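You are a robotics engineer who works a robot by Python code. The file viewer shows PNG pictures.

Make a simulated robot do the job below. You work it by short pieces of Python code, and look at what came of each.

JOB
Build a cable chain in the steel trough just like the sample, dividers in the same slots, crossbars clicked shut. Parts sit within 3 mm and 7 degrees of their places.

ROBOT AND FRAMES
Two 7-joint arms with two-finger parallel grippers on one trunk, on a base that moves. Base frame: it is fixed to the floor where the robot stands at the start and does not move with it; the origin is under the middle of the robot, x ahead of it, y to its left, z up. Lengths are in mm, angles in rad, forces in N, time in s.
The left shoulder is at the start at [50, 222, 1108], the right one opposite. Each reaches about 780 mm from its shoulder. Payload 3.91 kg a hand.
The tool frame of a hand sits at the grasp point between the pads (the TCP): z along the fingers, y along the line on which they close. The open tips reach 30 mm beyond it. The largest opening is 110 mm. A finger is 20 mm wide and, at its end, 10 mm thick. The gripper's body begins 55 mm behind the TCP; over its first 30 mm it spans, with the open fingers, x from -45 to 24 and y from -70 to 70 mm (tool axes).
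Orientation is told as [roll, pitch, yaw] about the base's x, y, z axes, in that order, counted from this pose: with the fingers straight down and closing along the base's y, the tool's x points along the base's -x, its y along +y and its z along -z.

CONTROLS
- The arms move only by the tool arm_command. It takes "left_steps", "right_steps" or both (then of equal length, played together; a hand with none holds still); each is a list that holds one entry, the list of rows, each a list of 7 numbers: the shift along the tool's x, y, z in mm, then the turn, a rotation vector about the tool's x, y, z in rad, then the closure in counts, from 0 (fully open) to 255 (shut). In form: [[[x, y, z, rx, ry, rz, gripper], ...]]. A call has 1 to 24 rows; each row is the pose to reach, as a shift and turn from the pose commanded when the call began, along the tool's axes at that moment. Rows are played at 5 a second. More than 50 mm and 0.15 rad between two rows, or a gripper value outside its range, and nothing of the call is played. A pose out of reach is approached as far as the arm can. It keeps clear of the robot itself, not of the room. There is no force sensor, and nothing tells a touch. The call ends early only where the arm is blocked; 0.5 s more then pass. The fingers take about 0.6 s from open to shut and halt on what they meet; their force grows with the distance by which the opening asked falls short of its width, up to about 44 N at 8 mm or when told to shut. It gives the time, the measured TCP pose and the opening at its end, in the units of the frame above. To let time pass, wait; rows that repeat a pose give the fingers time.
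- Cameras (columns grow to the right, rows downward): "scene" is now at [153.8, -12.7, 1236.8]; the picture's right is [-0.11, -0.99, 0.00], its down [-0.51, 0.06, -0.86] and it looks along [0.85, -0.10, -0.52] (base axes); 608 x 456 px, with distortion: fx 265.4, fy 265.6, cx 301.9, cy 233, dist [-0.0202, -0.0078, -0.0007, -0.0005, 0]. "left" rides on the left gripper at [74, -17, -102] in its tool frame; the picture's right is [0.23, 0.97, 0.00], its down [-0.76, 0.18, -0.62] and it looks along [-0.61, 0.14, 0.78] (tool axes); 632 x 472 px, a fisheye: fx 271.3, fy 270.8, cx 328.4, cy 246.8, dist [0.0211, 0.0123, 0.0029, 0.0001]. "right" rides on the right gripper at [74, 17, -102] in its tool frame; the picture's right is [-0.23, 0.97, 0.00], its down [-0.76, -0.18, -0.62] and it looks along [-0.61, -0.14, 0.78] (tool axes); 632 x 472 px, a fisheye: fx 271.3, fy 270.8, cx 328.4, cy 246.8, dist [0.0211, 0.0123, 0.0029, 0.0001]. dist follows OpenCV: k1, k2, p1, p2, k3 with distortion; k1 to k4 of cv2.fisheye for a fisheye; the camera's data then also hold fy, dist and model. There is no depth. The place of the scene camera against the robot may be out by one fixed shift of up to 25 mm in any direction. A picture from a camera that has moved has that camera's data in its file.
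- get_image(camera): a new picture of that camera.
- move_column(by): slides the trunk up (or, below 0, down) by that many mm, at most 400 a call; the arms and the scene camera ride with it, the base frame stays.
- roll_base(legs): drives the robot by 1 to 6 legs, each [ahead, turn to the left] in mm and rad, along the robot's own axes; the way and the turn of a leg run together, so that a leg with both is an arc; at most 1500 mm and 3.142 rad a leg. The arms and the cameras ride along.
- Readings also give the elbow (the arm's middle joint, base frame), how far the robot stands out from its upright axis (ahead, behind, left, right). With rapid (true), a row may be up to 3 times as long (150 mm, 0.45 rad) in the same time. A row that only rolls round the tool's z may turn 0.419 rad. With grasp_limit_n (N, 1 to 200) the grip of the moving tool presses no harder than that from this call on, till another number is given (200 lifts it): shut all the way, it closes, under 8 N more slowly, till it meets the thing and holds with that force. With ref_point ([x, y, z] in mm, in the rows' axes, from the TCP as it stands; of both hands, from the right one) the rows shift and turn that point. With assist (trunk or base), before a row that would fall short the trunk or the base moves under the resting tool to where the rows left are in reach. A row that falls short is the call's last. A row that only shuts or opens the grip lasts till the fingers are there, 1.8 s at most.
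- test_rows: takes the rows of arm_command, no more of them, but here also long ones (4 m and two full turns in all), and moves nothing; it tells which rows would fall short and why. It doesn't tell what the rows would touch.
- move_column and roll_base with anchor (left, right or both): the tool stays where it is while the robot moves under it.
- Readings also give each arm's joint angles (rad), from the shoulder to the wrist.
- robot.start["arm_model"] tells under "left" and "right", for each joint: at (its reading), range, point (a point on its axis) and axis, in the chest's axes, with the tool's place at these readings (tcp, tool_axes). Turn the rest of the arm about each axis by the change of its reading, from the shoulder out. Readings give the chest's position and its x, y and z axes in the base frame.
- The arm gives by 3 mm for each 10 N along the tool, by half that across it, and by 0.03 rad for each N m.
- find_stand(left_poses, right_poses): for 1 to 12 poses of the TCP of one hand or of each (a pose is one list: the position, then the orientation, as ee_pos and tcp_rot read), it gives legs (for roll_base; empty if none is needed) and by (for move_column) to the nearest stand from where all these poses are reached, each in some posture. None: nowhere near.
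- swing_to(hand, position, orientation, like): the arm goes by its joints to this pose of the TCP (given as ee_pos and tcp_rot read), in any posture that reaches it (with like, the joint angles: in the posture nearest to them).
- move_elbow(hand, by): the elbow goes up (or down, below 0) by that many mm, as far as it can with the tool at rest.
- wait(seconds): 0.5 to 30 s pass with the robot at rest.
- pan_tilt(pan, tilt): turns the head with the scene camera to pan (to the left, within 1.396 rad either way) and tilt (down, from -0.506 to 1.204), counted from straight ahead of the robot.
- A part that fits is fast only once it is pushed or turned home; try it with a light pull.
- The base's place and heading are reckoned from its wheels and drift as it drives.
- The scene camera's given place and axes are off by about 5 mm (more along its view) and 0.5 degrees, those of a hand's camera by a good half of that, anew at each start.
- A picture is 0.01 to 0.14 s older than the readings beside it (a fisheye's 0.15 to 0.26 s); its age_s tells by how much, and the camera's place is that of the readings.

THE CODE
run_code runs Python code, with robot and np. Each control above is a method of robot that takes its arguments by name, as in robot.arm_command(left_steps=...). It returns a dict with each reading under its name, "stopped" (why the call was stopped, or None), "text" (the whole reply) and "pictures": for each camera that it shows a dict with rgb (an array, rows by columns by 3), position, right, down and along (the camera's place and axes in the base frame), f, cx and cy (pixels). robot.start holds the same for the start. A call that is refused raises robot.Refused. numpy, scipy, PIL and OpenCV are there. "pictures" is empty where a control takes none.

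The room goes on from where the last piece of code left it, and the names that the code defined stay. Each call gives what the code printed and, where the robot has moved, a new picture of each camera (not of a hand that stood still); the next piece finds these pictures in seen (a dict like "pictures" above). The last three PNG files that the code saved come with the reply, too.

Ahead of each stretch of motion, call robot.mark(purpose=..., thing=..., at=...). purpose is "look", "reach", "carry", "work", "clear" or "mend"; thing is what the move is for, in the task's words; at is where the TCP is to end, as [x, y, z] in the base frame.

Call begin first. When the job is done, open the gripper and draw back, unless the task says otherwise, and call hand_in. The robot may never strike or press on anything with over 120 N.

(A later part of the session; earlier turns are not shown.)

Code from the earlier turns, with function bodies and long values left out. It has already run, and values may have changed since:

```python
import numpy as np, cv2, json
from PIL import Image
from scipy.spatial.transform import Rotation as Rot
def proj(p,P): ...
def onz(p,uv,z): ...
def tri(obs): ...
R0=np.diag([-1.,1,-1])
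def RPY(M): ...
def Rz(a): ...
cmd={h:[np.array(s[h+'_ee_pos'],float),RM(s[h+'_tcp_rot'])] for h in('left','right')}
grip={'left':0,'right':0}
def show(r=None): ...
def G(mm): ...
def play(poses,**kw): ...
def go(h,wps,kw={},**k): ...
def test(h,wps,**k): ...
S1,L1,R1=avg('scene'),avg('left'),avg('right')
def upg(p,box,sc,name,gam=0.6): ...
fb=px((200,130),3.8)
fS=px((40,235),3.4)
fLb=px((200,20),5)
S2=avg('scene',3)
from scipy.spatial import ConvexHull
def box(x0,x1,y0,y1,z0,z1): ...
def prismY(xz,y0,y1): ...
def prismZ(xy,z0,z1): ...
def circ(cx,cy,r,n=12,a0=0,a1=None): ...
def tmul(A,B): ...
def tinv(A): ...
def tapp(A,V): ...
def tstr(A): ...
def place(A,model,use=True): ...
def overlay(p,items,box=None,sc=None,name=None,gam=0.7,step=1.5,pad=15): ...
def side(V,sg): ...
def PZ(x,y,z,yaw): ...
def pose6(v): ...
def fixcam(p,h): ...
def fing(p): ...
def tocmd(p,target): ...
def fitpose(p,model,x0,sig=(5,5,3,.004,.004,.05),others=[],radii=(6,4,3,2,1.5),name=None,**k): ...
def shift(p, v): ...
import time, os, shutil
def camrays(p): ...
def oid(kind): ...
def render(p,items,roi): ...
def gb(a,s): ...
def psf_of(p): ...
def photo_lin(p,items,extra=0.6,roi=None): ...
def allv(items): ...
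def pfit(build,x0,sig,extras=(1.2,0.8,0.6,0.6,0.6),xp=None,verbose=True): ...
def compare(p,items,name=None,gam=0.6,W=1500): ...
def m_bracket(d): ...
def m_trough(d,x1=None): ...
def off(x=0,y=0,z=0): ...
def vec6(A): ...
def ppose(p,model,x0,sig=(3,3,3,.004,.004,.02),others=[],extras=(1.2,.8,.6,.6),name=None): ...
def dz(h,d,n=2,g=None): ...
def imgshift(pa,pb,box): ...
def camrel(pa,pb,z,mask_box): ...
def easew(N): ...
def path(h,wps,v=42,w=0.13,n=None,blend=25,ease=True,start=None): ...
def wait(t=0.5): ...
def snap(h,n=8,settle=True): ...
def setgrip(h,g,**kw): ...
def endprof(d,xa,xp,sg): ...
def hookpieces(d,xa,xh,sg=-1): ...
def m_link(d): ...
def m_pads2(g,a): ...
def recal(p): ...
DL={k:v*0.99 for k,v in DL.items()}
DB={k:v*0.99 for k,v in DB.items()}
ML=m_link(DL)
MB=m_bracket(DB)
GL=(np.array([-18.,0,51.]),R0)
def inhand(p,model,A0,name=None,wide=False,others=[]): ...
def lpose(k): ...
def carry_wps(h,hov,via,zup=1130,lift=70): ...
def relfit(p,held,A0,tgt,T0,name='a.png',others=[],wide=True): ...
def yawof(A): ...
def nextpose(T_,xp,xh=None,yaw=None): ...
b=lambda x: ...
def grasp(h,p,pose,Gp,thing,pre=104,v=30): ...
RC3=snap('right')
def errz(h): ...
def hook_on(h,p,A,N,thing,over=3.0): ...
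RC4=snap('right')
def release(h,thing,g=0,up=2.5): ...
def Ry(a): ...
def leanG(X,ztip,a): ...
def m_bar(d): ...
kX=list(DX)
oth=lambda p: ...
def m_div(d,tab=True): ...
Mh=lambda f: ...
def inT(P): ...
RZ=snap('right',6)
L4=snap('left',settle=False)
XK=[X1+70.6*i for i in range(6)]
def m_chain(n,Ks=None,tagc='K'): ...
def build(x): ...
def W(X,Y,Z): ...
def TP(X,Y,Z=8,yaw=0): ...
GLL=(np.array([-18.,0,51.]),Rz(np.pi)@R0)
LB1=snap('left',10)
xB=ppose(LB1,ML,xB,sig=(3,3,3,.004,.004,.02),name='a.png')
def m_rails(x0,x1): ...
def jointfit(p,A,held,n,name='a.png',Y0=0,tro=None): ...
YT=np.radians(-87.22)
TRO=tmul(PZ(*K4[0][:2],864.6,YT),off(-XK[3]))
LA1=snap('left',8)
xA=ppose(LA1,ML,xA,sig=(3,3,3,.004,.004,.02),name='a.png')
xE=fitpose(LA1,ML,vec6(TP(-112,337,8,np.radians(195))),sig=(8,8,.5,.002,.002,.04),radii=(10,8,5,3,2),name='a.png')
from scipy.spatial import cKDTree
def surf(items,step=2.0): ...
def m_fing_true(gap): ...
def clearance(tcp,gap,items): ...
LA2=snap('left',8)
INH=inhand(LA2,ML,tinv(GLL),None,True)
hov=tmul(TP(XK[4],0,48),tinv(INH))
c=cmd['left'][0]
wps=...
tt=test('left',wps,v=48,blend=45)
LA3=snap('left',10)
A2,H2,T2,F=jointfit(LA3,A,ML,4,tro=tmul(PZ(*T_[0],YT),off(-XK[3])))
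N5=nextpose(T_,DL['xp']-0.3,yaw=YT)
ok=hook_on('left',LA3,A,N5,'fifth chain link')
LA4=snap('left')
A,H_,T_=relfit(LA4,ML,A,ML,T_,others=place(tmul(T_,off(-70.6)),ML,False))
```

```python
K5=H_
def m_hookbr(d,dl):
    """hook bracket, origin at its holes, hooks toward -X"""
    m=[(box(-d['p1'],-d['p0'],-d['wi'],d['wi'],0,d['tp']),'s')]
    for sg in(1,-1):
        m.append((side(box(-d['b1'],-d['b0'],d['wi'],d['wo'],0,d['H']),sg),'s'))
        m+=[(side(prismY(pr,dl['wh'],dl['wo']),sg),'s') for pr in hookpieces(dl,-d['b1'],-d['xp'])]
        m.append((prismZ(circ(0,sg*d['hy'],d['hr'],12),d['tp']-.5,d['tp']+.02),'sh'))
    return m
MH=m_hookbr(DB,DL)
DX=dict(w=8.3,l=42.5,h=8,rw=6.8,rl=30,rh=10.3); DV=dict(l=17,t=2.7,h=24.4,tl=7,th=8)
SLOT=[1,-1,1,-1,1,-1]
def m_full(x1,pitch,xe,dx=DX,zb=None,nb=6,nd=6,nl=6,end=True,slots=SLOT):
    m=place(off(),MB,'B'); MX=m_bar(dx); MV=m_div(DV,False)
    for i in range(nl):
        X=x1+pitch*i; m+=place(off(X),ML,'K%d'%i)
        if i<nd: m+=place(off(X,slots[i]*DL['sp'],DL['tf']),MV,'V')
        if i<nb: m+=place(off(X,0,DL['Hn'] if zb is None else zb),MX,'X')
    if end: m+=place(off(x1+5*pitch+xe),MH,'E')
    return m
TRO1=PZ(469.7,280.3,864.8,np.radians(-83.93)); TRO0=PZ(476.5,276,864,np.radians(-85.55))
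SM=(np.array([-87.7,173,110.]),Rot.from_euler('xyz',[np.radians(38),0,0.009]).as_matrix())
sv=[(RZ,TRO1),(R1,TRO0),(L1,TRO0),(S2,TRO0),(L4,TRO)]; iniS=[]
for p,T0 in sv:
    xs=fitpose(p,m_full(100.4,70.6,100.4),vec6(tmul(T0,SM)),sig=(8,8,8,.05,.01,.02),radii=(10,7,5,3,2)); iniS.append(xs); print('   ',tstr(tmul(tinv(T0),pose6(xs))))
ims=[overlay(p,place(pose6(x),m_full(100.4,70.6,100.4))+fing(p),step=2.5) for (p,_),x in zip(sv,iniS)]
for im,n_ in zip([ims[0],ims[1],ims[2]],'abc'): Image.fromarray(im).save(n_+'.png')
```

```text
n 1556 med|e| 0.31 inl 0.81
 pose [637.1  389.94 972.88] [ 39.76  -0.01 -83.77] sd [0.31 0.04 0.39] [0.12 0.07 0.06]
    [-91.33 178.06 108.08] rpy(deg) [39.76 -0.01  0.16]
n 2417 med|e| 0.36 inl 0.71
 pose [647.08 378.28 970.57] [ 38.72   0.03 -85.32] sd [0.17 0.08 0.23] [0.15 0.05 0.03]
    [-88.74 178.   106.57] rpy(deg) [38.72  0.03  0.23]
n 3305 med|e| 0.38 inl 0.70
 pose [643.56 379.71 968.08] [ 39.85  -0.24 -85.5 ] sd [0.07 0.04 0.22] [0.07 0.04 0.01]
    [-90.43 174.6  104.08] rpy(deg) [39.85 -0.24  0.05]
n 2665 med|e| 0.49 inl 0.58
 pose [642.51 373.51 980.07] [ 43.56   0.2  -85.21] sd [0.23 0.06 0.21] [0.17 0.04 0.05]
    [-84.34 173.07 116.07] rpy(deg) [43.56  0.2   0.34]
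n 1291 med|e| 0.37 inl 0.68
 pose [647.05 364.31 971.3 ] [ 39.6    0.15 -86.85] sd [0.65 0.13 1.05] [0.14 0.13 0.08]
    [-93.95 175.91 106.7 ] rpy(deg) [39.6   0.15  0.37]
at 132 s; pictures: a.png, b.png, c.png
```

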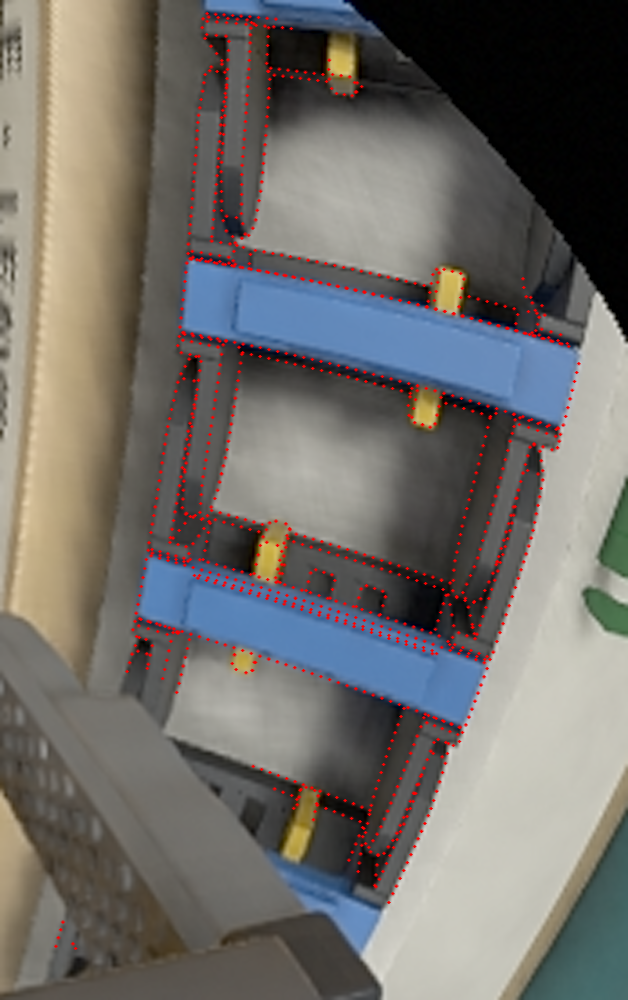

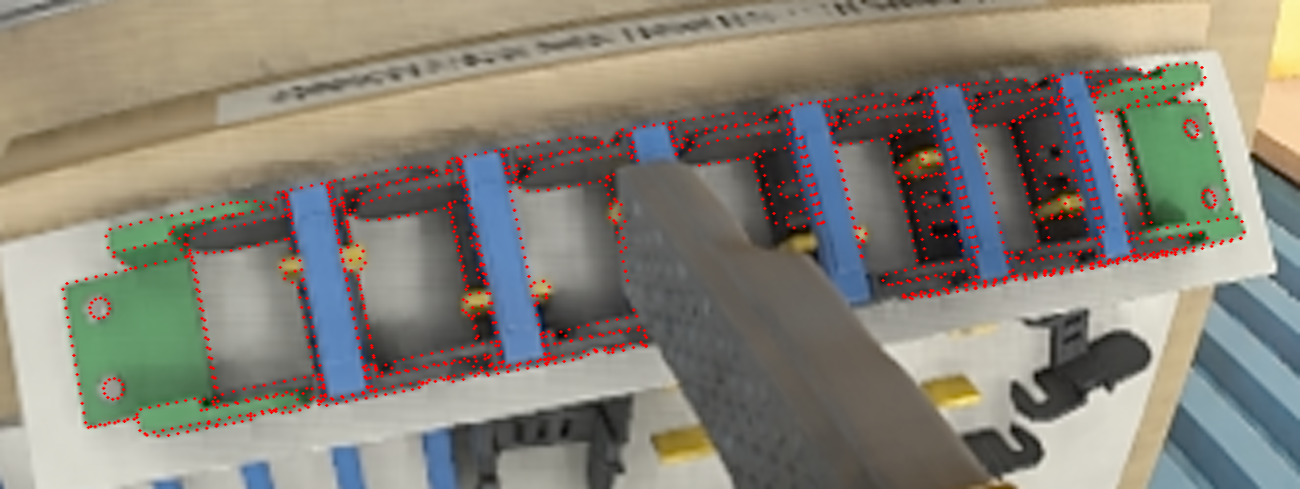

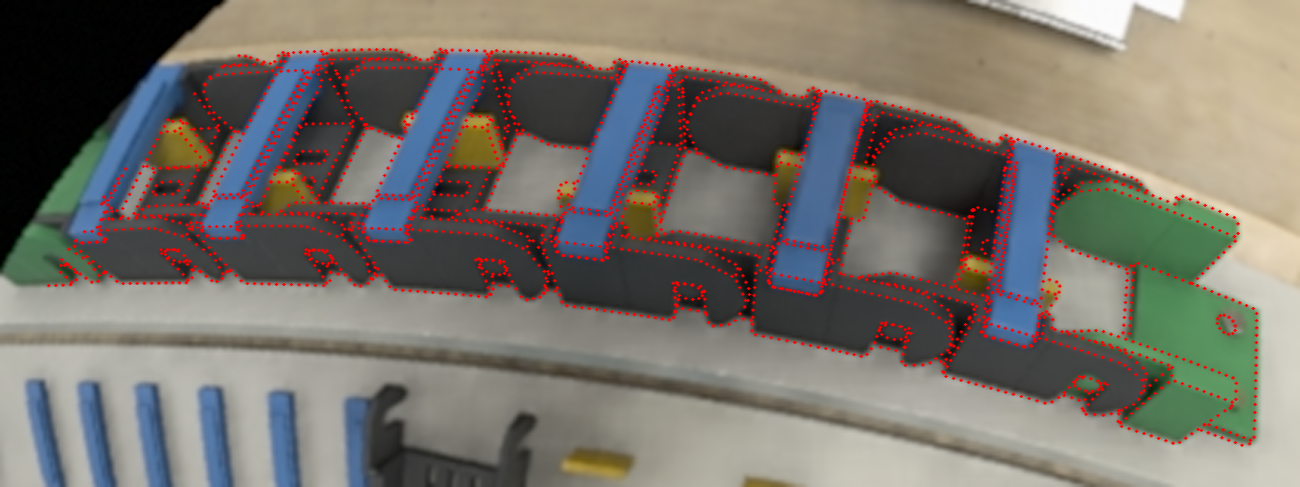

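```python
usev=[0,1,2,4]; nv=len(usev)
def build(x):
    y=x[6*nv:]; dx=dict(zip(kX,y[4:10])); m=m_full(y[0],y[1],y[2],dx,y[3])
    return [(sv[i][0],place(pose6(x[6*j:6*j+6]),m)+fing(sv[i][0])) for j,i in enumerate(usev)]
t=time.time()
x,sd=pfit(build,np.r_[np.concatenate([iniS[i] for i in usev]),100.4,70.6,100.4,DL['Hn'],[DX[k] for k in kX]],[5,5,5,.02,.01,.01]*nv+[1,1,1,.5,.5,1,1,.7,1,1],extras=(1.0,.7,.6,.6,.6)); print(time.time()-t)
print(x[:6*nv].reshape(-1,6)*[1,1,1,57.3,57.3,57.3]); print('x1,pitch,xe,zb',x[6*nv:6*nv+4],sd[6*nv:6*nv+4],dict(zip(kX,x[-6:].round(1)))); xS=x.copy()
compare(*build(x)[0],name='a.png')
```

```text
pfit n 49889 rms/sig 0.45 cost 0.367 last step/sd 0.7
52.431092262268066
[[636.6  391.89 972.75  39.65   0.03 -83.67]
 [648.01 381.18 968.2   39.36  -0.08 -85.34]
 [643.33 381.13 966.89  39.72  -0.18 -85.47]
 [650.02 367.37 965.54  39.64  -0.44 -87.18]]
x1,pitch,xe,zb [101.51  70.94 100.99  34.44] [0.09 0.03 0.09 0.1 ] {'w': np.float64(7.9), 'l': np.float64(42.3), 'h': np.float64(7.6), 'rw': np.float64(6.1), 'rl': np.float64(30.3), 'rh': np.float64(10.6)}
at 132 s; pictures: a.png
```

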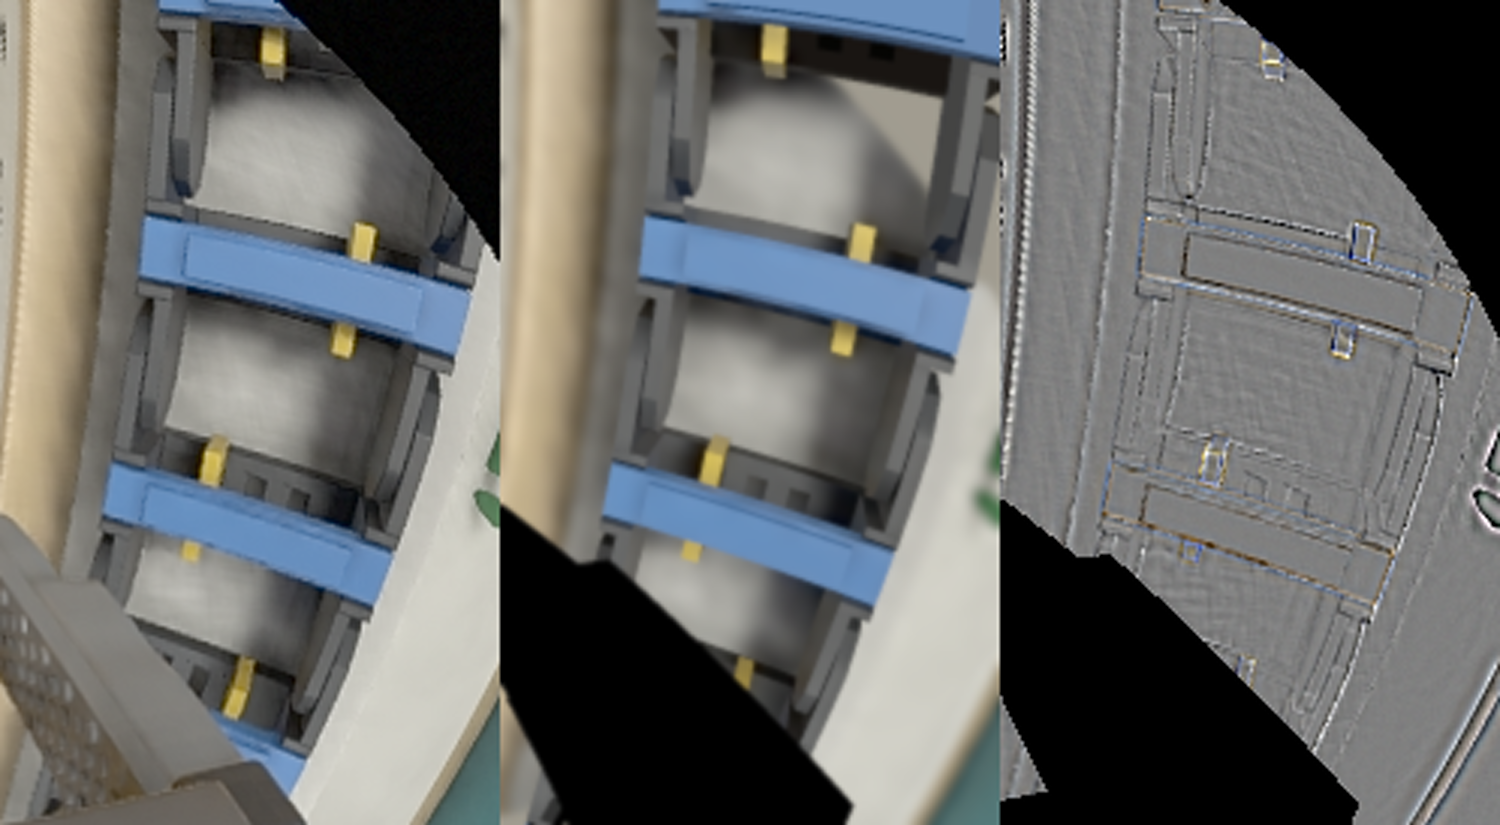

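```python
DX=dict(zip(kX,xS[-6:])); MX=m_bar(DX)
def build(x):
    m=m_full(101.2,x[6],101.2,DX,34.44); return [(RZ,place(pose6(x[:6]),m)+fing(RZ))]
x,sd=pfit(build,np.r_[xS[:6],70.9],[5,5,5,.02,.01,.01,1],extras=(.8,.6,.6,.6)); print('sample',x[:3],x[6],sd[6])
def chainfit(ps,F0,Xs,idx,brk=False,name=None,extra=lambda F:[],sigF=(3,3,3,.003,.003,.01)):
    """free X,Y of each link listed in idx (first one pinned)"""
    def build(x):
        F=pose6(x[:6]); it=place(F,MB,'B') if brk else []
        for j,i in enumerate(idx): it+=place(tmul(F,PZ(x[6+3*j],x[7+3*j],0,x[8+3*j])),ML if i<6 else MH,'K%d'%i)
        return [(p,it+extra(F)+fing(p)) for p in ps]
    x0=np.r_[vec6(F0),np.concatenate([[Xs[i],0,0] for i in idx])]; sg=np.r_[sigF,np.concatenate([[2,.7,.01] if (j or brk) else [0,0,.01] for j in range(len(idx))])]
    x,sd=pfit(build,x0,sg,extras=(1.2,.8,.6,.6,.6)); print(' frame',x[:3],np.degrees(x[3:6])); y=x[6:].reshape(-1,3); print(' X',y[:,0],'diff',np.diff(y[:,0]),'Y',y[:,1],'yaw',np.degrees(y[:,2]))
    if name: overlay(*build(x)[0],name=name,step=2.5)
    return x
x=chainfit([RZ],TRO1,XK,[0,1,2],name='a.png')
for p in (RC3,RC4): x=chainfit([p],TRO1,XK,[0],brk=True,extra=lambda F:place(tmul(p['tcp'],(np.array([-18.4,0,50.2]),R0)),ML,False))
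```

```text
pfit n 9241 rms/sig 0.55 cost 0.472 last step/sd 0.6
sample [636.91 391.19 972.68] 70.76298443381457 0.04398456028873669
pfit n 9042 rms/sig 0.62 cost 0.728 last step/sd 0.2
 frame [470.26 279.74 862.84] [ -0.06  -0.26 -84.01]
 X [100.44 171.42 242.3 ] diff [70.99 70.88] Y [ 0.    0.27 -0.16] yaw [ 0.11 -0.01 -0.16]
pfit n 8509 rms/sig 0.70 cost 0.822 last step/sd 1.1
 frame [469.81 280.13 864.24] [  0.01  -0.1  -83.9 ]
 X [100.09] diff [] Y [0.17] yaw [0.09]
pfit n 10393 rms/sig 0.68 cost 0.736 last step/sd 0.7
 frame [469.1  280.15 865.09] [ -0.04  -0.17 -84.18]
 X [100.66] diff [] Y [0.35] yaw [0.24]
at 132 s; pictures: a.png
```

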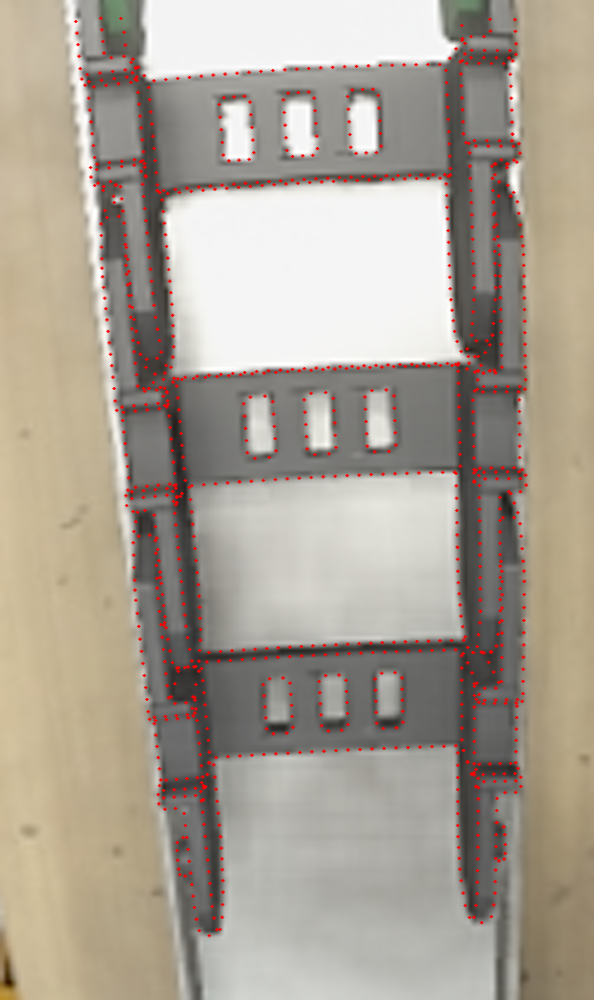

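```python
def orthoT(p,Z,X0,X1,Y0,Y1,res=0.4,name=None,tro=None,gam=.6):
    tro=TRO if tro is None else tro
    xs=np.arange(X0,X1,res); ys=np.arange(Y1,Y0,-res); X,Y=np.meshgrid(xs,ys)
    uv=proj(p,tapp(tro,np.stack([X,Y,np.full_like(X,Z)],-1))).astype(np.float32)
    im=cv2.remap(p['f32'].astype(np.float32),uv[...,0],uv[...,1],cv2.INTER_CUBIC); im=(np.clip(im/255,0,1)**gam*255).astype(np.uint8)
    for x in np.arange(np.ceil(X0/20)*20,X1,20): c=int((x-X0)/res); cv2.line(im,(c,0),(c,8),(255,0,0)); cv2.putText(im,str(int(x)),(c-10,20),0,.35,(255,0,0))
    for y in np.arange(np.ceil(Y0/20)*20,Y1,20): r=int((Y1-y)/res); cv2.line(im,(0,r),(8,r),(255,0,0)); cv2.putText(im,str(int(y)),(10,r+4),0,.35,(255,0,0))
    if name: Image.fromarray(im).save(name)
    return im
orthoT(LA1,-3,-260,120,130,420,0.35,'a.png'); upg(LA1,(440,150,632,400),4,'b.png',.6)
orthoT(L1,-3,-260,120,130,420,0.35,'c.png',tro=TRO0)
SMp=(np.array([-91.5,177.5,108.]),Rot.from_euler('xyz',[np.radians(39.7),0,0.003]).as_matrix()); print(tapp(SMp,[[0,65,0],[0,42.5,42.5],[0,-42.5,42.5]]))
print('board back corner',tapp(tinv(TRO0),tri([(L1,fLb(1363,770)),(R1,fb(1497,260)),(S1,fS(50,263))])[0]))
```

```text
[[-91.65 227.51 149.52]
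 [-91.52 183.05 167.85]
 [-91.32 117.65 113.55]]
board back corner [-137.55  222.31  142.81]
at 132 s; pictures: a.png, b.png, c.png
```

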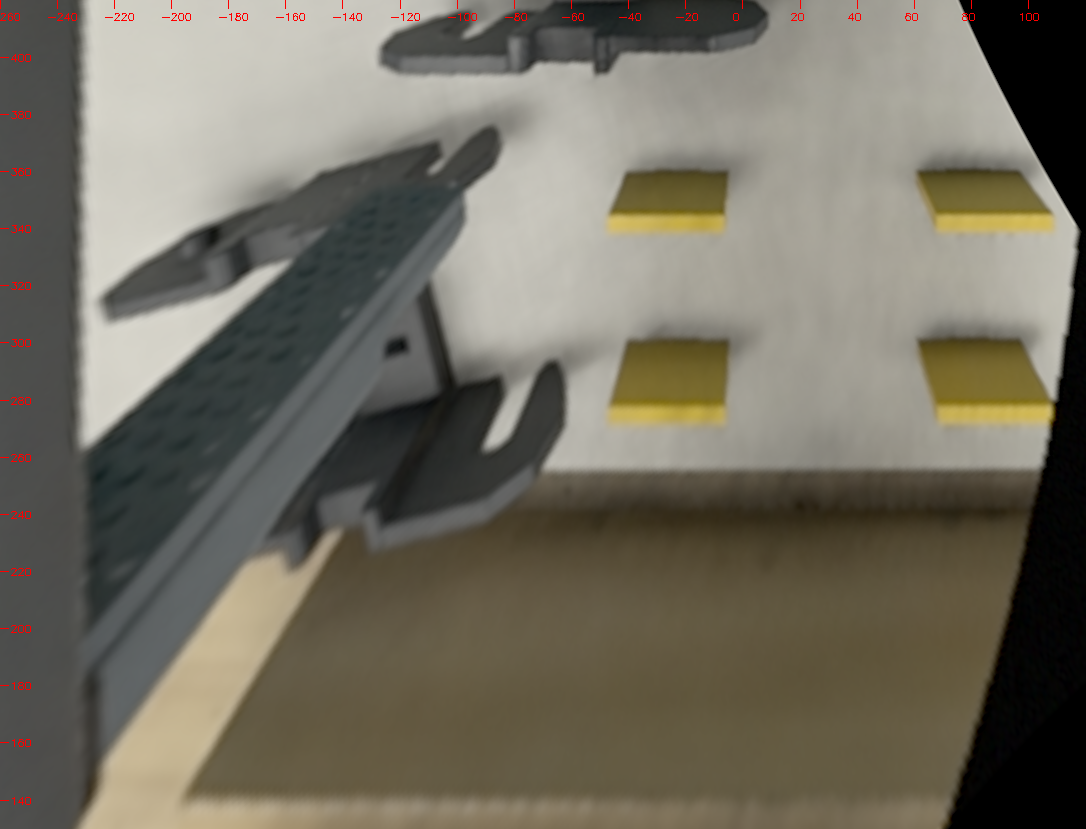

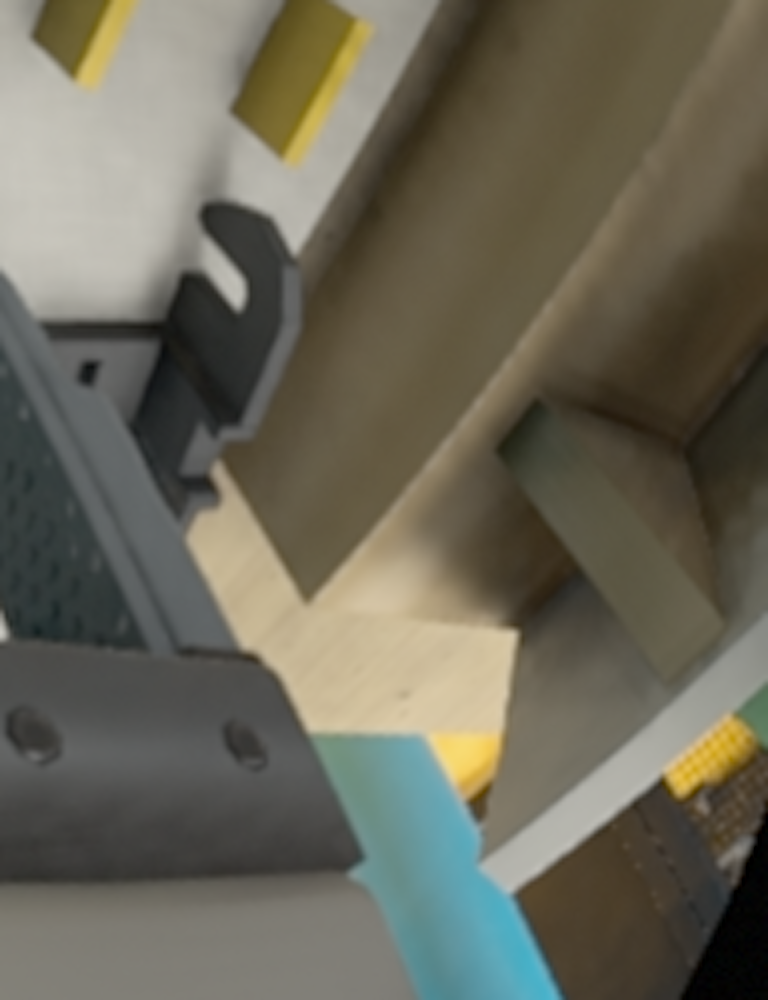

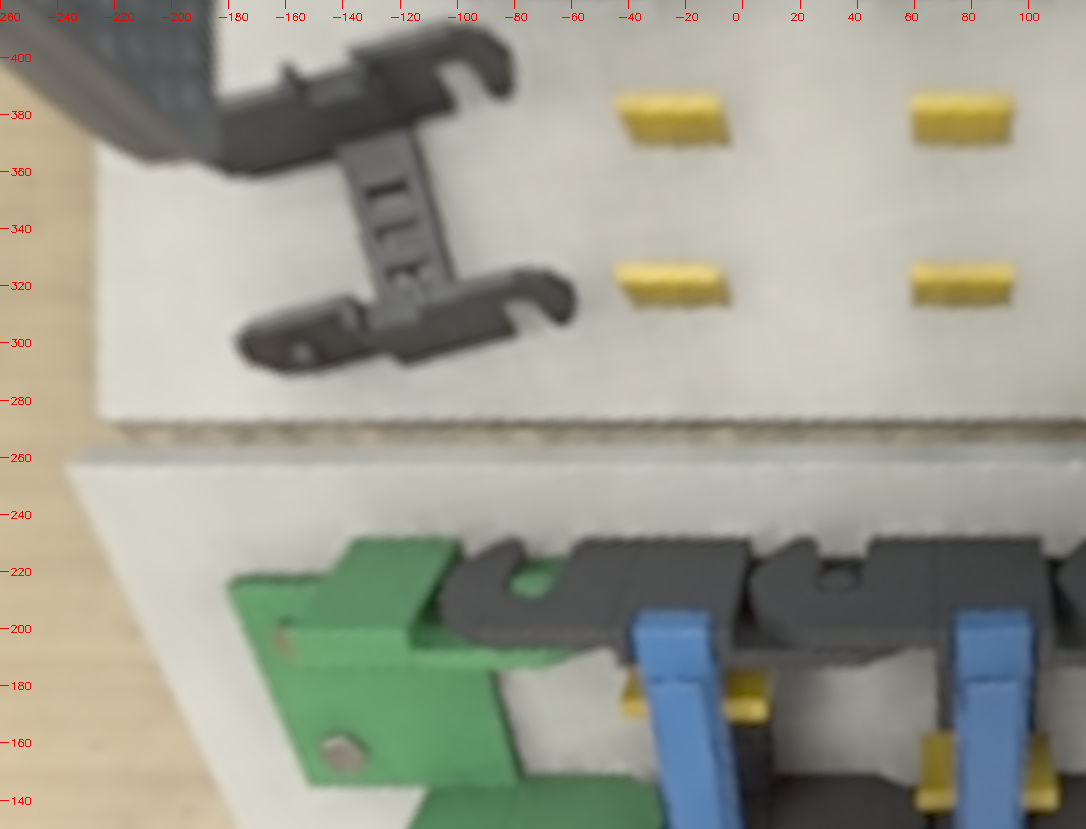

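```python
LE=PZ(*xE[:3],xE[5]); hv=tmul(tmul(LE,off(0,0,55)),GL); c=cmd['left'][0]; print(hv[0],RPY(hv[1]))
wps=[(c+[0,0,65],None,0),(W(345,55,235),None,0),(W(170,225,248),None,0),(W(-70,345,235),hv[1],G(102)),(hv[0]+[3,-3,45],None,None),(hv[0],None,None)]
tt=test('left',wps,v=48,blend=45); print(tt); assert 'every' in tt
release('left','fifth chain link',up=3.0)
robot.mark(purpose='reach',thing='sixth chain link',at=list(hv[0]-[0,0,55]))
go('left',wps,v=48,blend=45); show()
LE1=snap('left',8); xE=fitpose(LE1,ML,xE,sig=(4,4,2,.002,.002,.03),radii=(6,4,3,2)); xE=ppose(LE1,ML,xE,sig=(3,3,3,.004,.004,.02),name='a.png')
```

```text
[804.13 376.89 978.9 ] [0.   0.   1.88]
every row is in reach
t 137.1 stopped None base [184.2, 131.3, -1.158] chest [185.0, 130.7, 1229.4]
  left [802.0, 378.0, 980.1] [0.003, 0.007, 1.885] gap 101.8 q [1.607, 2.393, -1.761, 1.538, -1.588, 1.403, -0.946] elb [526.3, 443.8, 1220.5] err [-2.13  1.11  1.2 ]
  right [183.3, -262.0, 1085.2] [-0.002, 0.003, 2.541] gap 109.7 q [1.499, 0.815, -1.321, 2.129, -1.508, 1.763, 0.754] elb [-98.9, -288.3, 1219.6] err [-0.7 -0.2  0.3]
snap left cam-cmd [-1.34  0.79 -0.82] meas-cmd [-2.13  1.11  1.2 ] rot [-0.38 -0.01  0.25] gap 101.8
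n 814 med|e| 0.28 inl 0.78
 pose [799.36 391.73 872.1 ] [  0.14  -0.04 107.9 ] sd [0.06 0.07 0.15] [0.08 0.09 0.06]
pfit n 7418 rms/sig 0.45 cost 0.419 last step/sd 0.1
 ppose [799.44 391.72 872.23] [  0.04  -0.29 107.87] sd [0.03 0.04 0.07] [0.05 0.08 0.02]
at 138 s; pictures: scene, left, a.png
```

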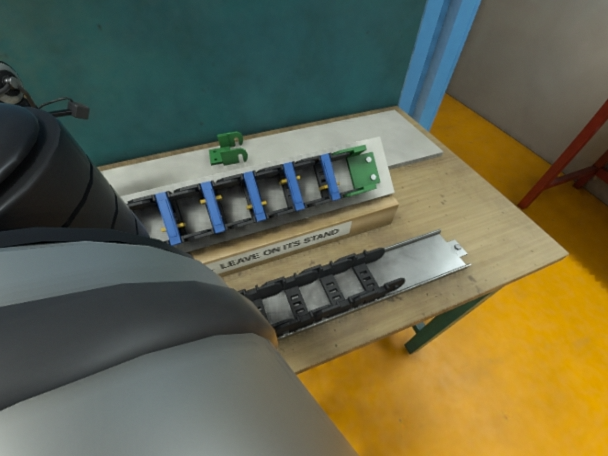

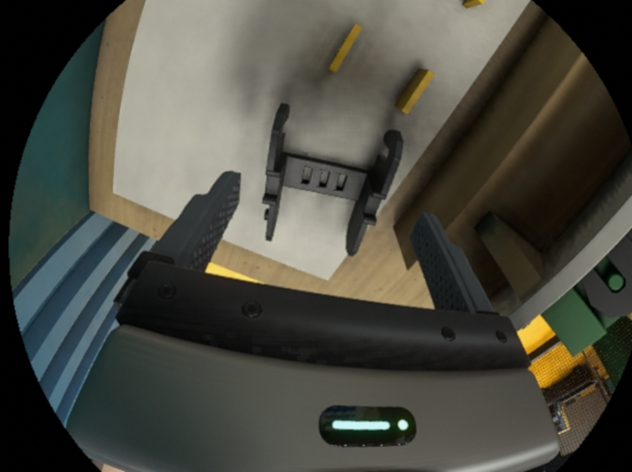

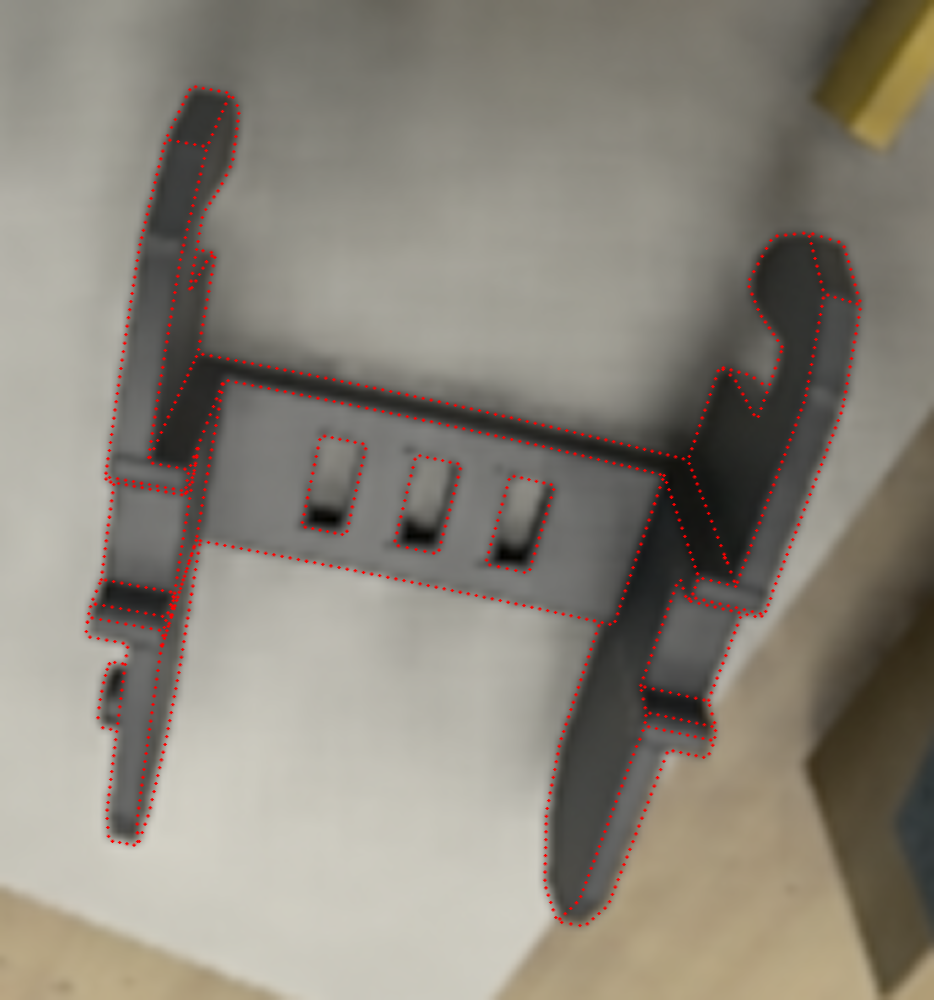

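```python
grasp('left',LE1,PZ(*xE[:3],xE[5]),GL,'sixth chain link',pre=99)
LE2=snap('left',8); INH=inhand(LE2,ML,tinv(GL),None,True)
assert np.abs(INH[0]-tinv(GL)[0]).max()<3
N6=nextpose(K5,DL['xp']-0.2,yaw=YT)
hov=tocmd(LA4,tmul(tmul(N6,off(0,0,48)),tinv(INH))); hov=(hov[0]+[0,0,3.2],hov[1]); c=cmd['left'][0]; print(hov[0],RPY(hov[1]))
wps=[(c+[3,0,55],[0,0,1.8],None),(W(-80,352,245),[0,0,1.2],None),(W(130,235,265),[0,0,0.25],None),(W(350,80,255),[0,0,-0.8],None),(hov[0]+[3,3,60],[0,0,-1.45],None),(hov[0],hov[1],None)]
ps=path('left',wps,v=48,w=0.145,blend=45); tt=test('left',wps,v=48,w=0.145,blend=45); print(len(ps),tt)
```

```text
gap 83.2
snap left cam-cmd [ 0.25 -0.31 -0.03] meas-cmd [-0.9  -0.74  0.76] rot [-0.1   0.12 -0.13] gap 83.2
n 954 med|e| 0.34 inl 0.73
 pose [800.42 391.41 872.71] [  0.08  -0.15 107.68] sd [0.05 0.06 0.08] [0.08 0.11 0.05]
pfit n 8823 rms/sig 0.43 cost 0.393 last step/sd 0.0
 ppose [800.48 391.37 872.81] [  0.06  -0.21 107.66] sd [0.02 0.03 0.04] [0.04 0.06 0.02]
 in hand [-18.91   0.1   50.7 ] rpy(deg) [-179.98   -0.1   179.83]
[ 495.6  -171.79  964.2 ] [-0.   -0.   -1.53]
28 left hand would fall short: row 21, 22, 23, 24 (row 21: joint 2, 7 at its end (1 is at the shoulder); short by 7.0 mm and 0.908 rad; another posture of the arm reaches the last pose; with assist the robot looks for a place from which the rows are in reach)
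at 140 s; pictures: scene, left
```

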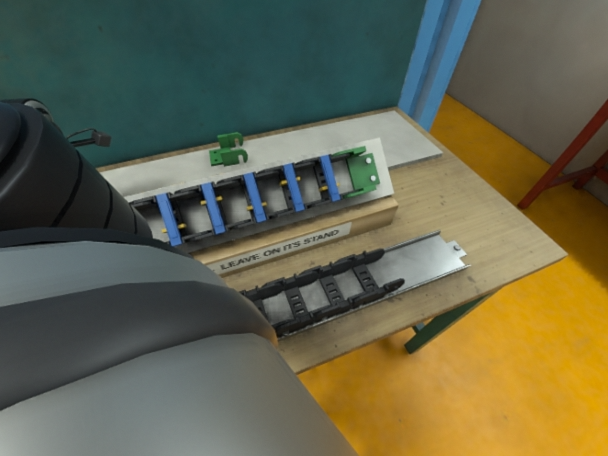

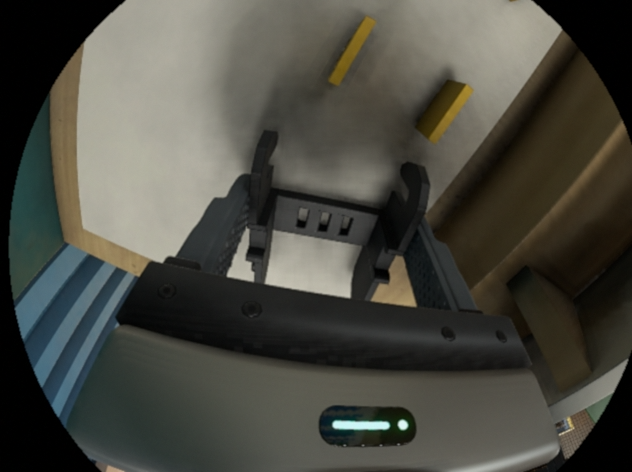

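```python
cands={}
for Ym,Zm,Z1 in [(300,250,200),(340,245,180),(380,240,170),(280,245,245),(400,200,150)]:
    w_=[(c+[3,0,55],[0,0,1.8],None),(W(-50,max(Ym,352),Z1),[0,0,1.3],None),(W(150,Ym,Zm),[0,0,0.45],None),(W(320,205,255),[0,0,-0.35],None),(W(410,60,245),[0,0,-1.05],None),(hov[0]+[3,0,55],[0,0,-1.48],None),(hov[0],hov[1],None)]
    cands[(Ym,Zm,Z1)]=w_; print(Ym,Zm,Z1,len(path('left',w_,v=48,w=0.145,blend=45)),test('left',w_,v=48,w=0.145,blend=45)[:170])
```

```text
300 250 200 28 left hand would fall short: row 21, 22, 23, 24 (row 21: joint 2, 7 at its end (1 is at the shoulder); short by 6.0 mm and 0.873 rad; another posture of the arm reaches th
340 245 180 28 left hand would fall short: row 21, 22, 23, 24 (row 21: joint 3, 7 at its end (1 is at the shoulder); short by 6.0 mm and 0.855 rad; another posture of the arm reaches th
380 240 170 28 left hand would fall short: row 21, 22, 23, 24 (row 21: joint 3, 7 at its end (1 is at the shoulder); short by 6.0 mm and 0.855 rad; another posture of the arm reaches th
280 245 245 28 left hand would fall short: row 21, 22, 23, 24 (row 21: joint 2, 7 at its end (1 is at the shoulder); short by 6.0 mm and 0.873 rad; another posture of the arm reaches th
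400 200 150 28 left hand would fall short: row 21, 22, 23, 24 (row 21: joint 3, 7 at its end (1 is at the shoulder); short by 6.0 mm and 0.855 rad; another posture of the arm reaches th
at 140 s; pictures: scene
```

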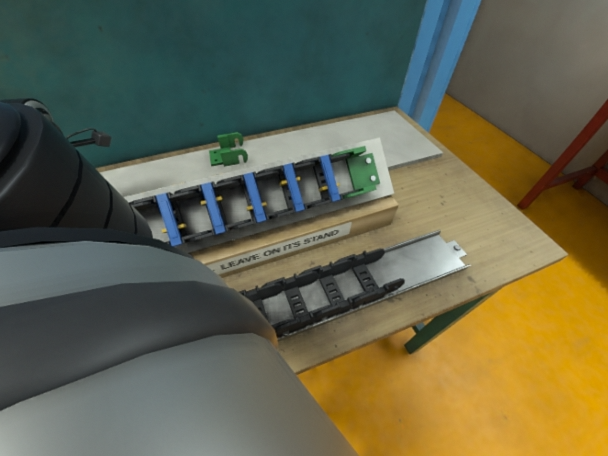

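```python
def torows(h,poses):
    p0,M0=cmd[h]; rows=[]; last=np.zeros(3)
    for p,M,g in poses:
        rv=Rot.from_matrix(M0.T@M).as_rotvec(); a=np.linalg.norm(rv)
        if a>1e-6:
            alt=rv/a*(a-2*np.pi)
            if np.linalg.norm(alt-last)<np.linalg.norm(rv-last): rv=alt
        last=rv; rows.append([float(v) for v in list(M0.T@(p-p0))+list(rv)]+[float(g)])
    return rows
tt=test('left',wps,v=48,w=0.145,blend=45); print(tt)
for k,w_ in cands.items(): print(k,test('left',w_,v=48,w=0.145,blend=45)[:170])
```

```text
every row is in reach
(300, 250, 200) every row is in reach
(340, 245, 180) every row is in reach
(380, 240, 170) every row is in reach
(280, 245, 245) every row is in reach
(400, 200, 150) every row is in reach
at 140 s; pictures: scene
```

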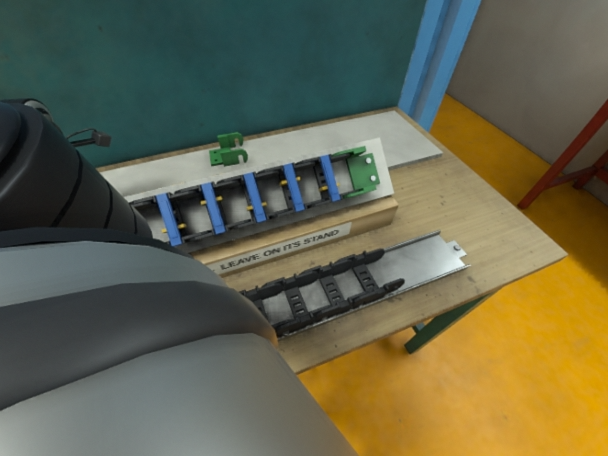

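```python
def golong(h,wps,**k):
    ps=path(h,wps,**k)
    if len(ps)>24:
        r=play({h:ps[:len(ps)-24]})
        if r['stopped']: raise RuntimeError('stopped')
        ps=ps[-24:]
    r=play({h:ps})
    if r['stopped']: raise RuntimeError('stopped')
robot.mark(purpose='carry',thing='sixth chain link',at=list(hov[0]-[0,0,48]))
golong('left',wps,v=48,w=0.145,blend=45); show()
LE3=snap('left',10)
A,H_,T_=relfit(LE3,ML,INH,ML,K5,others=place(tmul(K5,off(-70.6)),ML,False)); N6=nextpose(T_,DL['xp']); print('offset',tstr(tmul(tinv(N6),H_)))
```

```text
t 146.5 stopped None base [184.2, 131.3, -1.158] chest [184.9, 129.3, 1229.4]
  left [495.5, -171.1, 964.3] [-0.003, -0.002, -1.527] gap 83.2 q [1.164, 0.777, -1.332, 1.948, -1.855, 1.623, -2.379] elb [668.8, 60.3, 1141.9] err [-0.1   0.69  0.1 ]
  right [183.4, -262.0, 1084.8] [-0.002, 0.001, 2.543] gap 109.7 q [1.489, 0.813, -1.311, 2.129, -1.511, 1.77, 0.754] elb [-95.7, -283.2, 1216.5] err [-0.6 -0.2 -0.1]
snap left cam-cmd [-0.13  0.35 -0.86] meas-cmd [-0.2   0.79 -0.  ] rot [-0.01  0.16  0.  ] gap 83.2
 pose [ 495.8  -118.01  864.54] [  0.08  -0.22 -87.24] sd [0.06 0.05 0.13] [0.1  0.1  0.05]
pfit n 15655 rms/sig 0.50 cost 0.582 last step/sd 0.4
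 in hand [-18.9   -0.12  50.68] rpy(deg) [179.81  -0.23 179.93]
 target  [ 495.83 -118.3   864.64] rpy(deg) [  0.    -0.41 -87.29] sd [0.03 0.03 0.07]
 held in target [72.18 -3.27 47.96] rpy(deg) [-0.42  0.54 -0.08]
offset [ 0.98 -3.27 48.23] rpy(deg) [-0.42  0.13 -0.08]
at 147 s; pictures: scene, left, a.png
```

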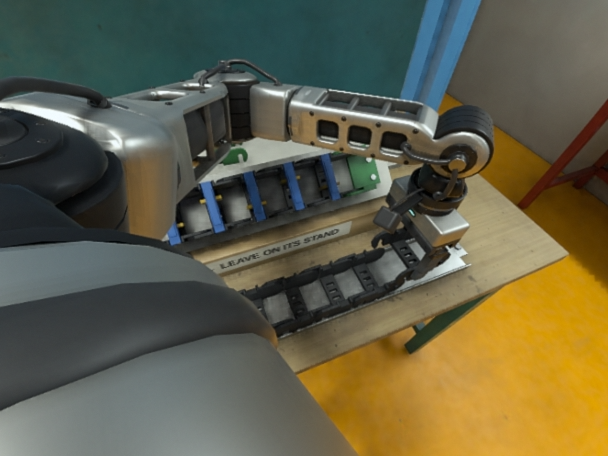

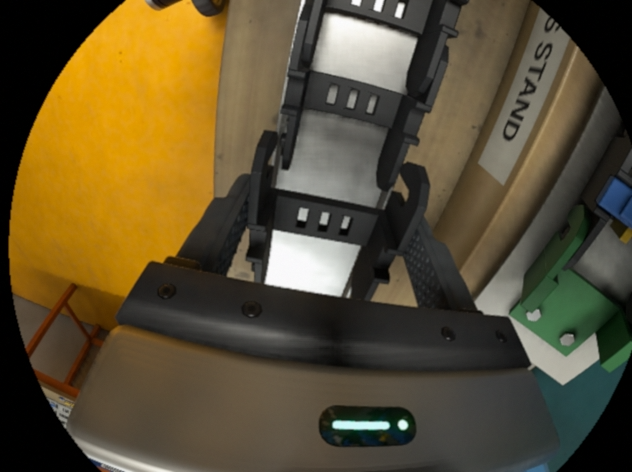

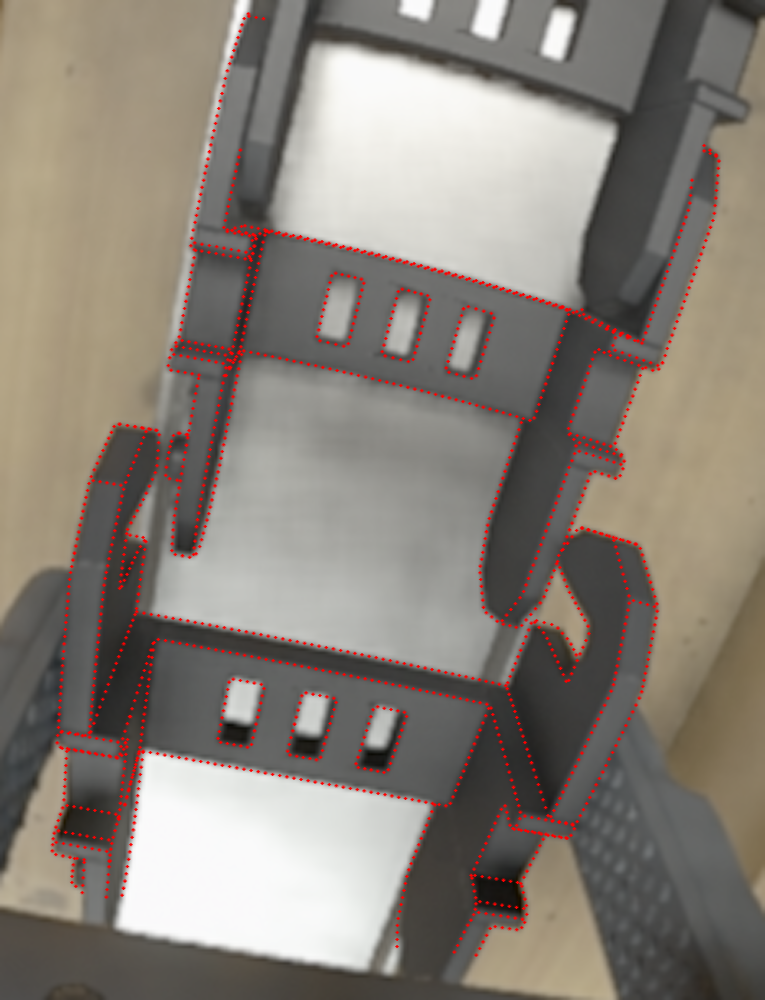

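```python
def hook_on(h,p,A,N,thing,over=2.5):
    P_=lambda z:tocmd(p,tmul(tmul(N,off(0,0,z)),tinv(A))); e0=p['tcp'][0][2]-p['cmd'][0][2]; g=grip[h]
    robot.mark(purpose='carry',thing=thing,at=list(P_(0)[0]))
    r=play({h:[P_(z)+(g,) for z in(47,45,40,32)]}); e=errz(h)-e0; print('stage 1 lag',round(e,1))
    if e>4 or r['stopped']: return False
    r=play({h:[P_(z)+(g,) for z in(23,13,4,-over)]}); e=errz(h)-e0; print('stage 2 lag',round(e,1))
    return e<over+3.5 and not r['stopped']
N6=nextpose(T_,DL['xp'],yaw=np.radians(-87.27))
ok=hook_on('left',LE3,A,N6,'sixth chain link'); print(ok)
LE4=snap('left'); A,H_,T_=relfit(LE4,ML,A,ML,T_,others=place(tmul(T_,off(-70.6)),ML,False)); print('offset',tstr(tmul(tinv(nextpose(T_,DL['xp'])),H_)))
```

```text
stage 1 lag 1.3
stage 2 lag 3.2
True
snap left cam-cmd [ 0.48 -2.15  2.2 ] meas-cmd [-0.93 -1.55  2.77] rot [-0.09  0.31  0.  ] gap 83.2
 pose [ 495.65 -120.5   865.19] [  0.17  -0.25 -87.12] sd [0.04 0.04 0.07] [0.08 0.07 0.03]
pfit n 16610 rms/sig 0.45 cost 0.484 last step/sd 0.1
 in hand [-18.71  -0.02  50.46] rpy(deg) [-179.95   -0.03  179.79]
 target  [ 495.67 -120.62  865.33] rpy(deg) [  0.19  -0.21 -87.14] sd [0.02 0.02 0.03]
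 held in target [70.82 -0.12 -0.03] rpy(deg) [-0.12 -0.06 -0.  ]
offset [-0.11 -0.05  0.1 ] rpy(deg) [ 0.08 -0.27 -0.  ]
at 150 s; pictures: scene, left, a.png
```

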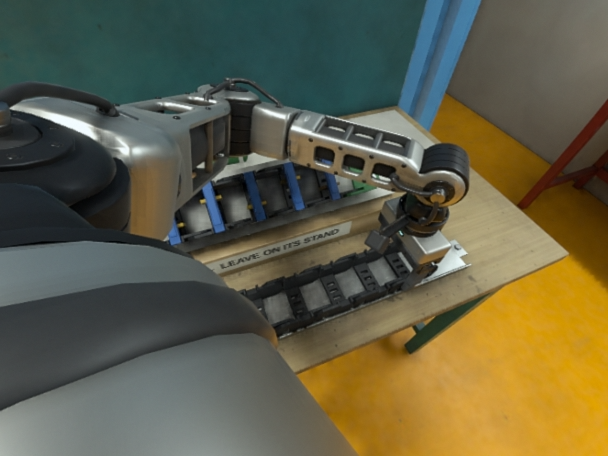

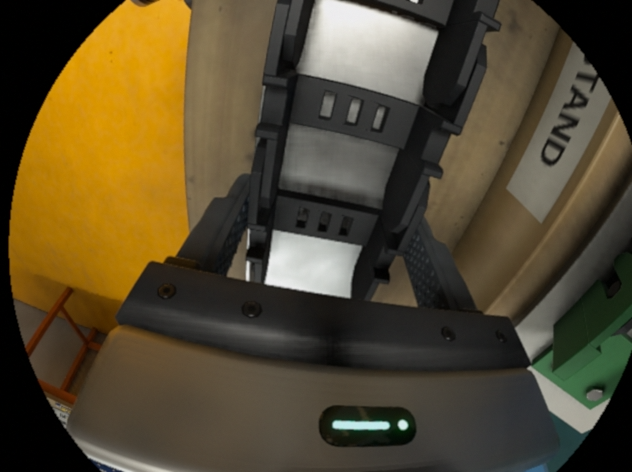

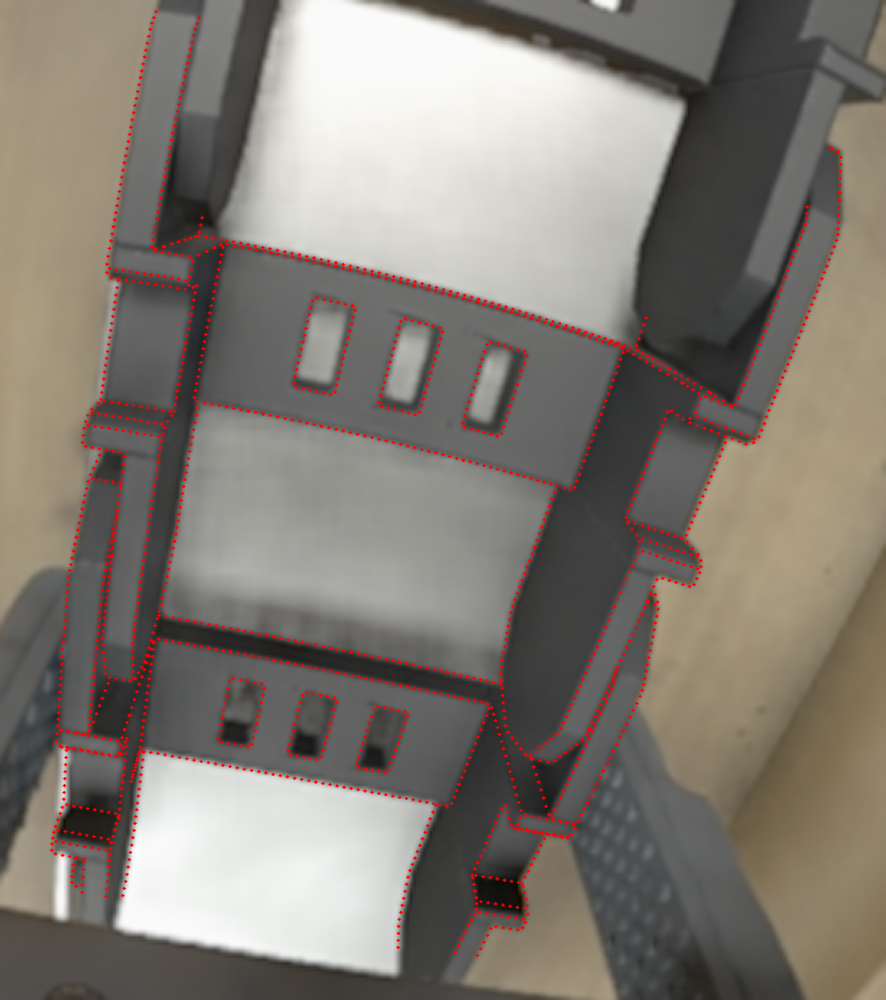

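```python
K6=H_
print(inT(onz(LB1,[(332,5),(384,22)],879)))
xH=fitpose(LB1,MH,vec6(TP(172,459,8,np.pi)),sig=(8,8,.5,.002,.002,.04),radii=(10,8,5,3,2),others=place(pose6(xB),ML,False),name='b.png'); print(inT(xH[:3]),np.degrees(xH[5]-YT))
GH=(np.array([-28.,0,51.]),R0)
LH=PZ(*xH[:3],xH[5]); hv=tmul(tmul(LH,off(0,0,55)),GH); c=cmd['left'][0]; print(hv[0],RPY(hv[1]))
wps=[(c+[0,0,65],[0,0,-1.5],0),(W(410,50,238),[0,0,-0.85],0),(W(300,240,245),[0,0,0.3],0),(hv[0]+[-25,-15,55],[0,0,1.35],G(102)),(hv[0],hv[1],None)]
tt=test('left',wps,v=48,w=.147,blend=45); print(len(path('left',wps,v=48,w=.147,blend=45)),tt); assert 'every' in tt
release('left','sixth chain link',up=3.0)
robot.mark(purpose='reach',thing='end bracket with hooks',at=list(hv[0]-[0,0,55]))
golong('left',wps,v=48,w=.147,blend=45); show()
LH1=snap('left',8); xH=fitpose(LH1,MH,xH,sig=(4,4,2,.002,.002,.03),radii=(6,4,3,2)); xH=ppose(LH1,MH,xH,sig=(3,3,3,.004,.004,.02),name='a.png')
```

```text
[[175.39 488.35  14.4 ]
 [173.44 452.32  14.4 ]]
n 127 med|e| 0.49 inl 0.60
 pose [945.43 110.08 872.65] [-0.01  0.01 87.63] sd [0.19 0.1  0.47] [0.11 0.11 0.24]
[174.46 461.61   8.05] 174.85466963440513
[944.27  82.1  978.65] [0.   0.   1.53]
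25 every row is in reach
t 156.1 stopped None base [184.2, 131.3, -1.158] chest [184.8, 129.4, 1229.7]
  left [942.7, 84.1, 977.0] [0.001, 0.0, 1.532] gap 102.1 q [1.086, 1.417, -1.206, 0.895, -1.555, 1.438, -0.986] elb [698.7, 233.3, 1206.0] err [-1.57  2.   -1.65]
  right [183.3, -261.9, 1084.9] [-0.002, 0.003, 2.541] gap 109.7 q [1.489, 0.813, -1.311, 2.129, -1.511, 1.768, 0.754] elb [-95.7, -283.2, 1216.5] err [-0.7 -0.1  0. ]
snap left cam-cmd [-1.28  2.06 -1.4 ] meas-cmd [-1.57  1.9  -1.45] rot [ 0.09  0.01 -0.01] gap 102.1
n 300 med|e| 0.35 inl 0.64
 pose [945.1  113.98 871.58] [-0.07  0.05 88.13] sd [0.15 0.13 0.29] [0.11 0.11 0.15]
pfit n 5725 rms/sig 0.49 cost 0.573 last step/sd 0.3
 ppose [945.39 114.2  871.01] [-0.84  0.06 87.9 ] sd [0.08 0.07 0.15] [0.11 0.12 0.07]
at 157 s; pictures: scene, left, b.png, a.png
```

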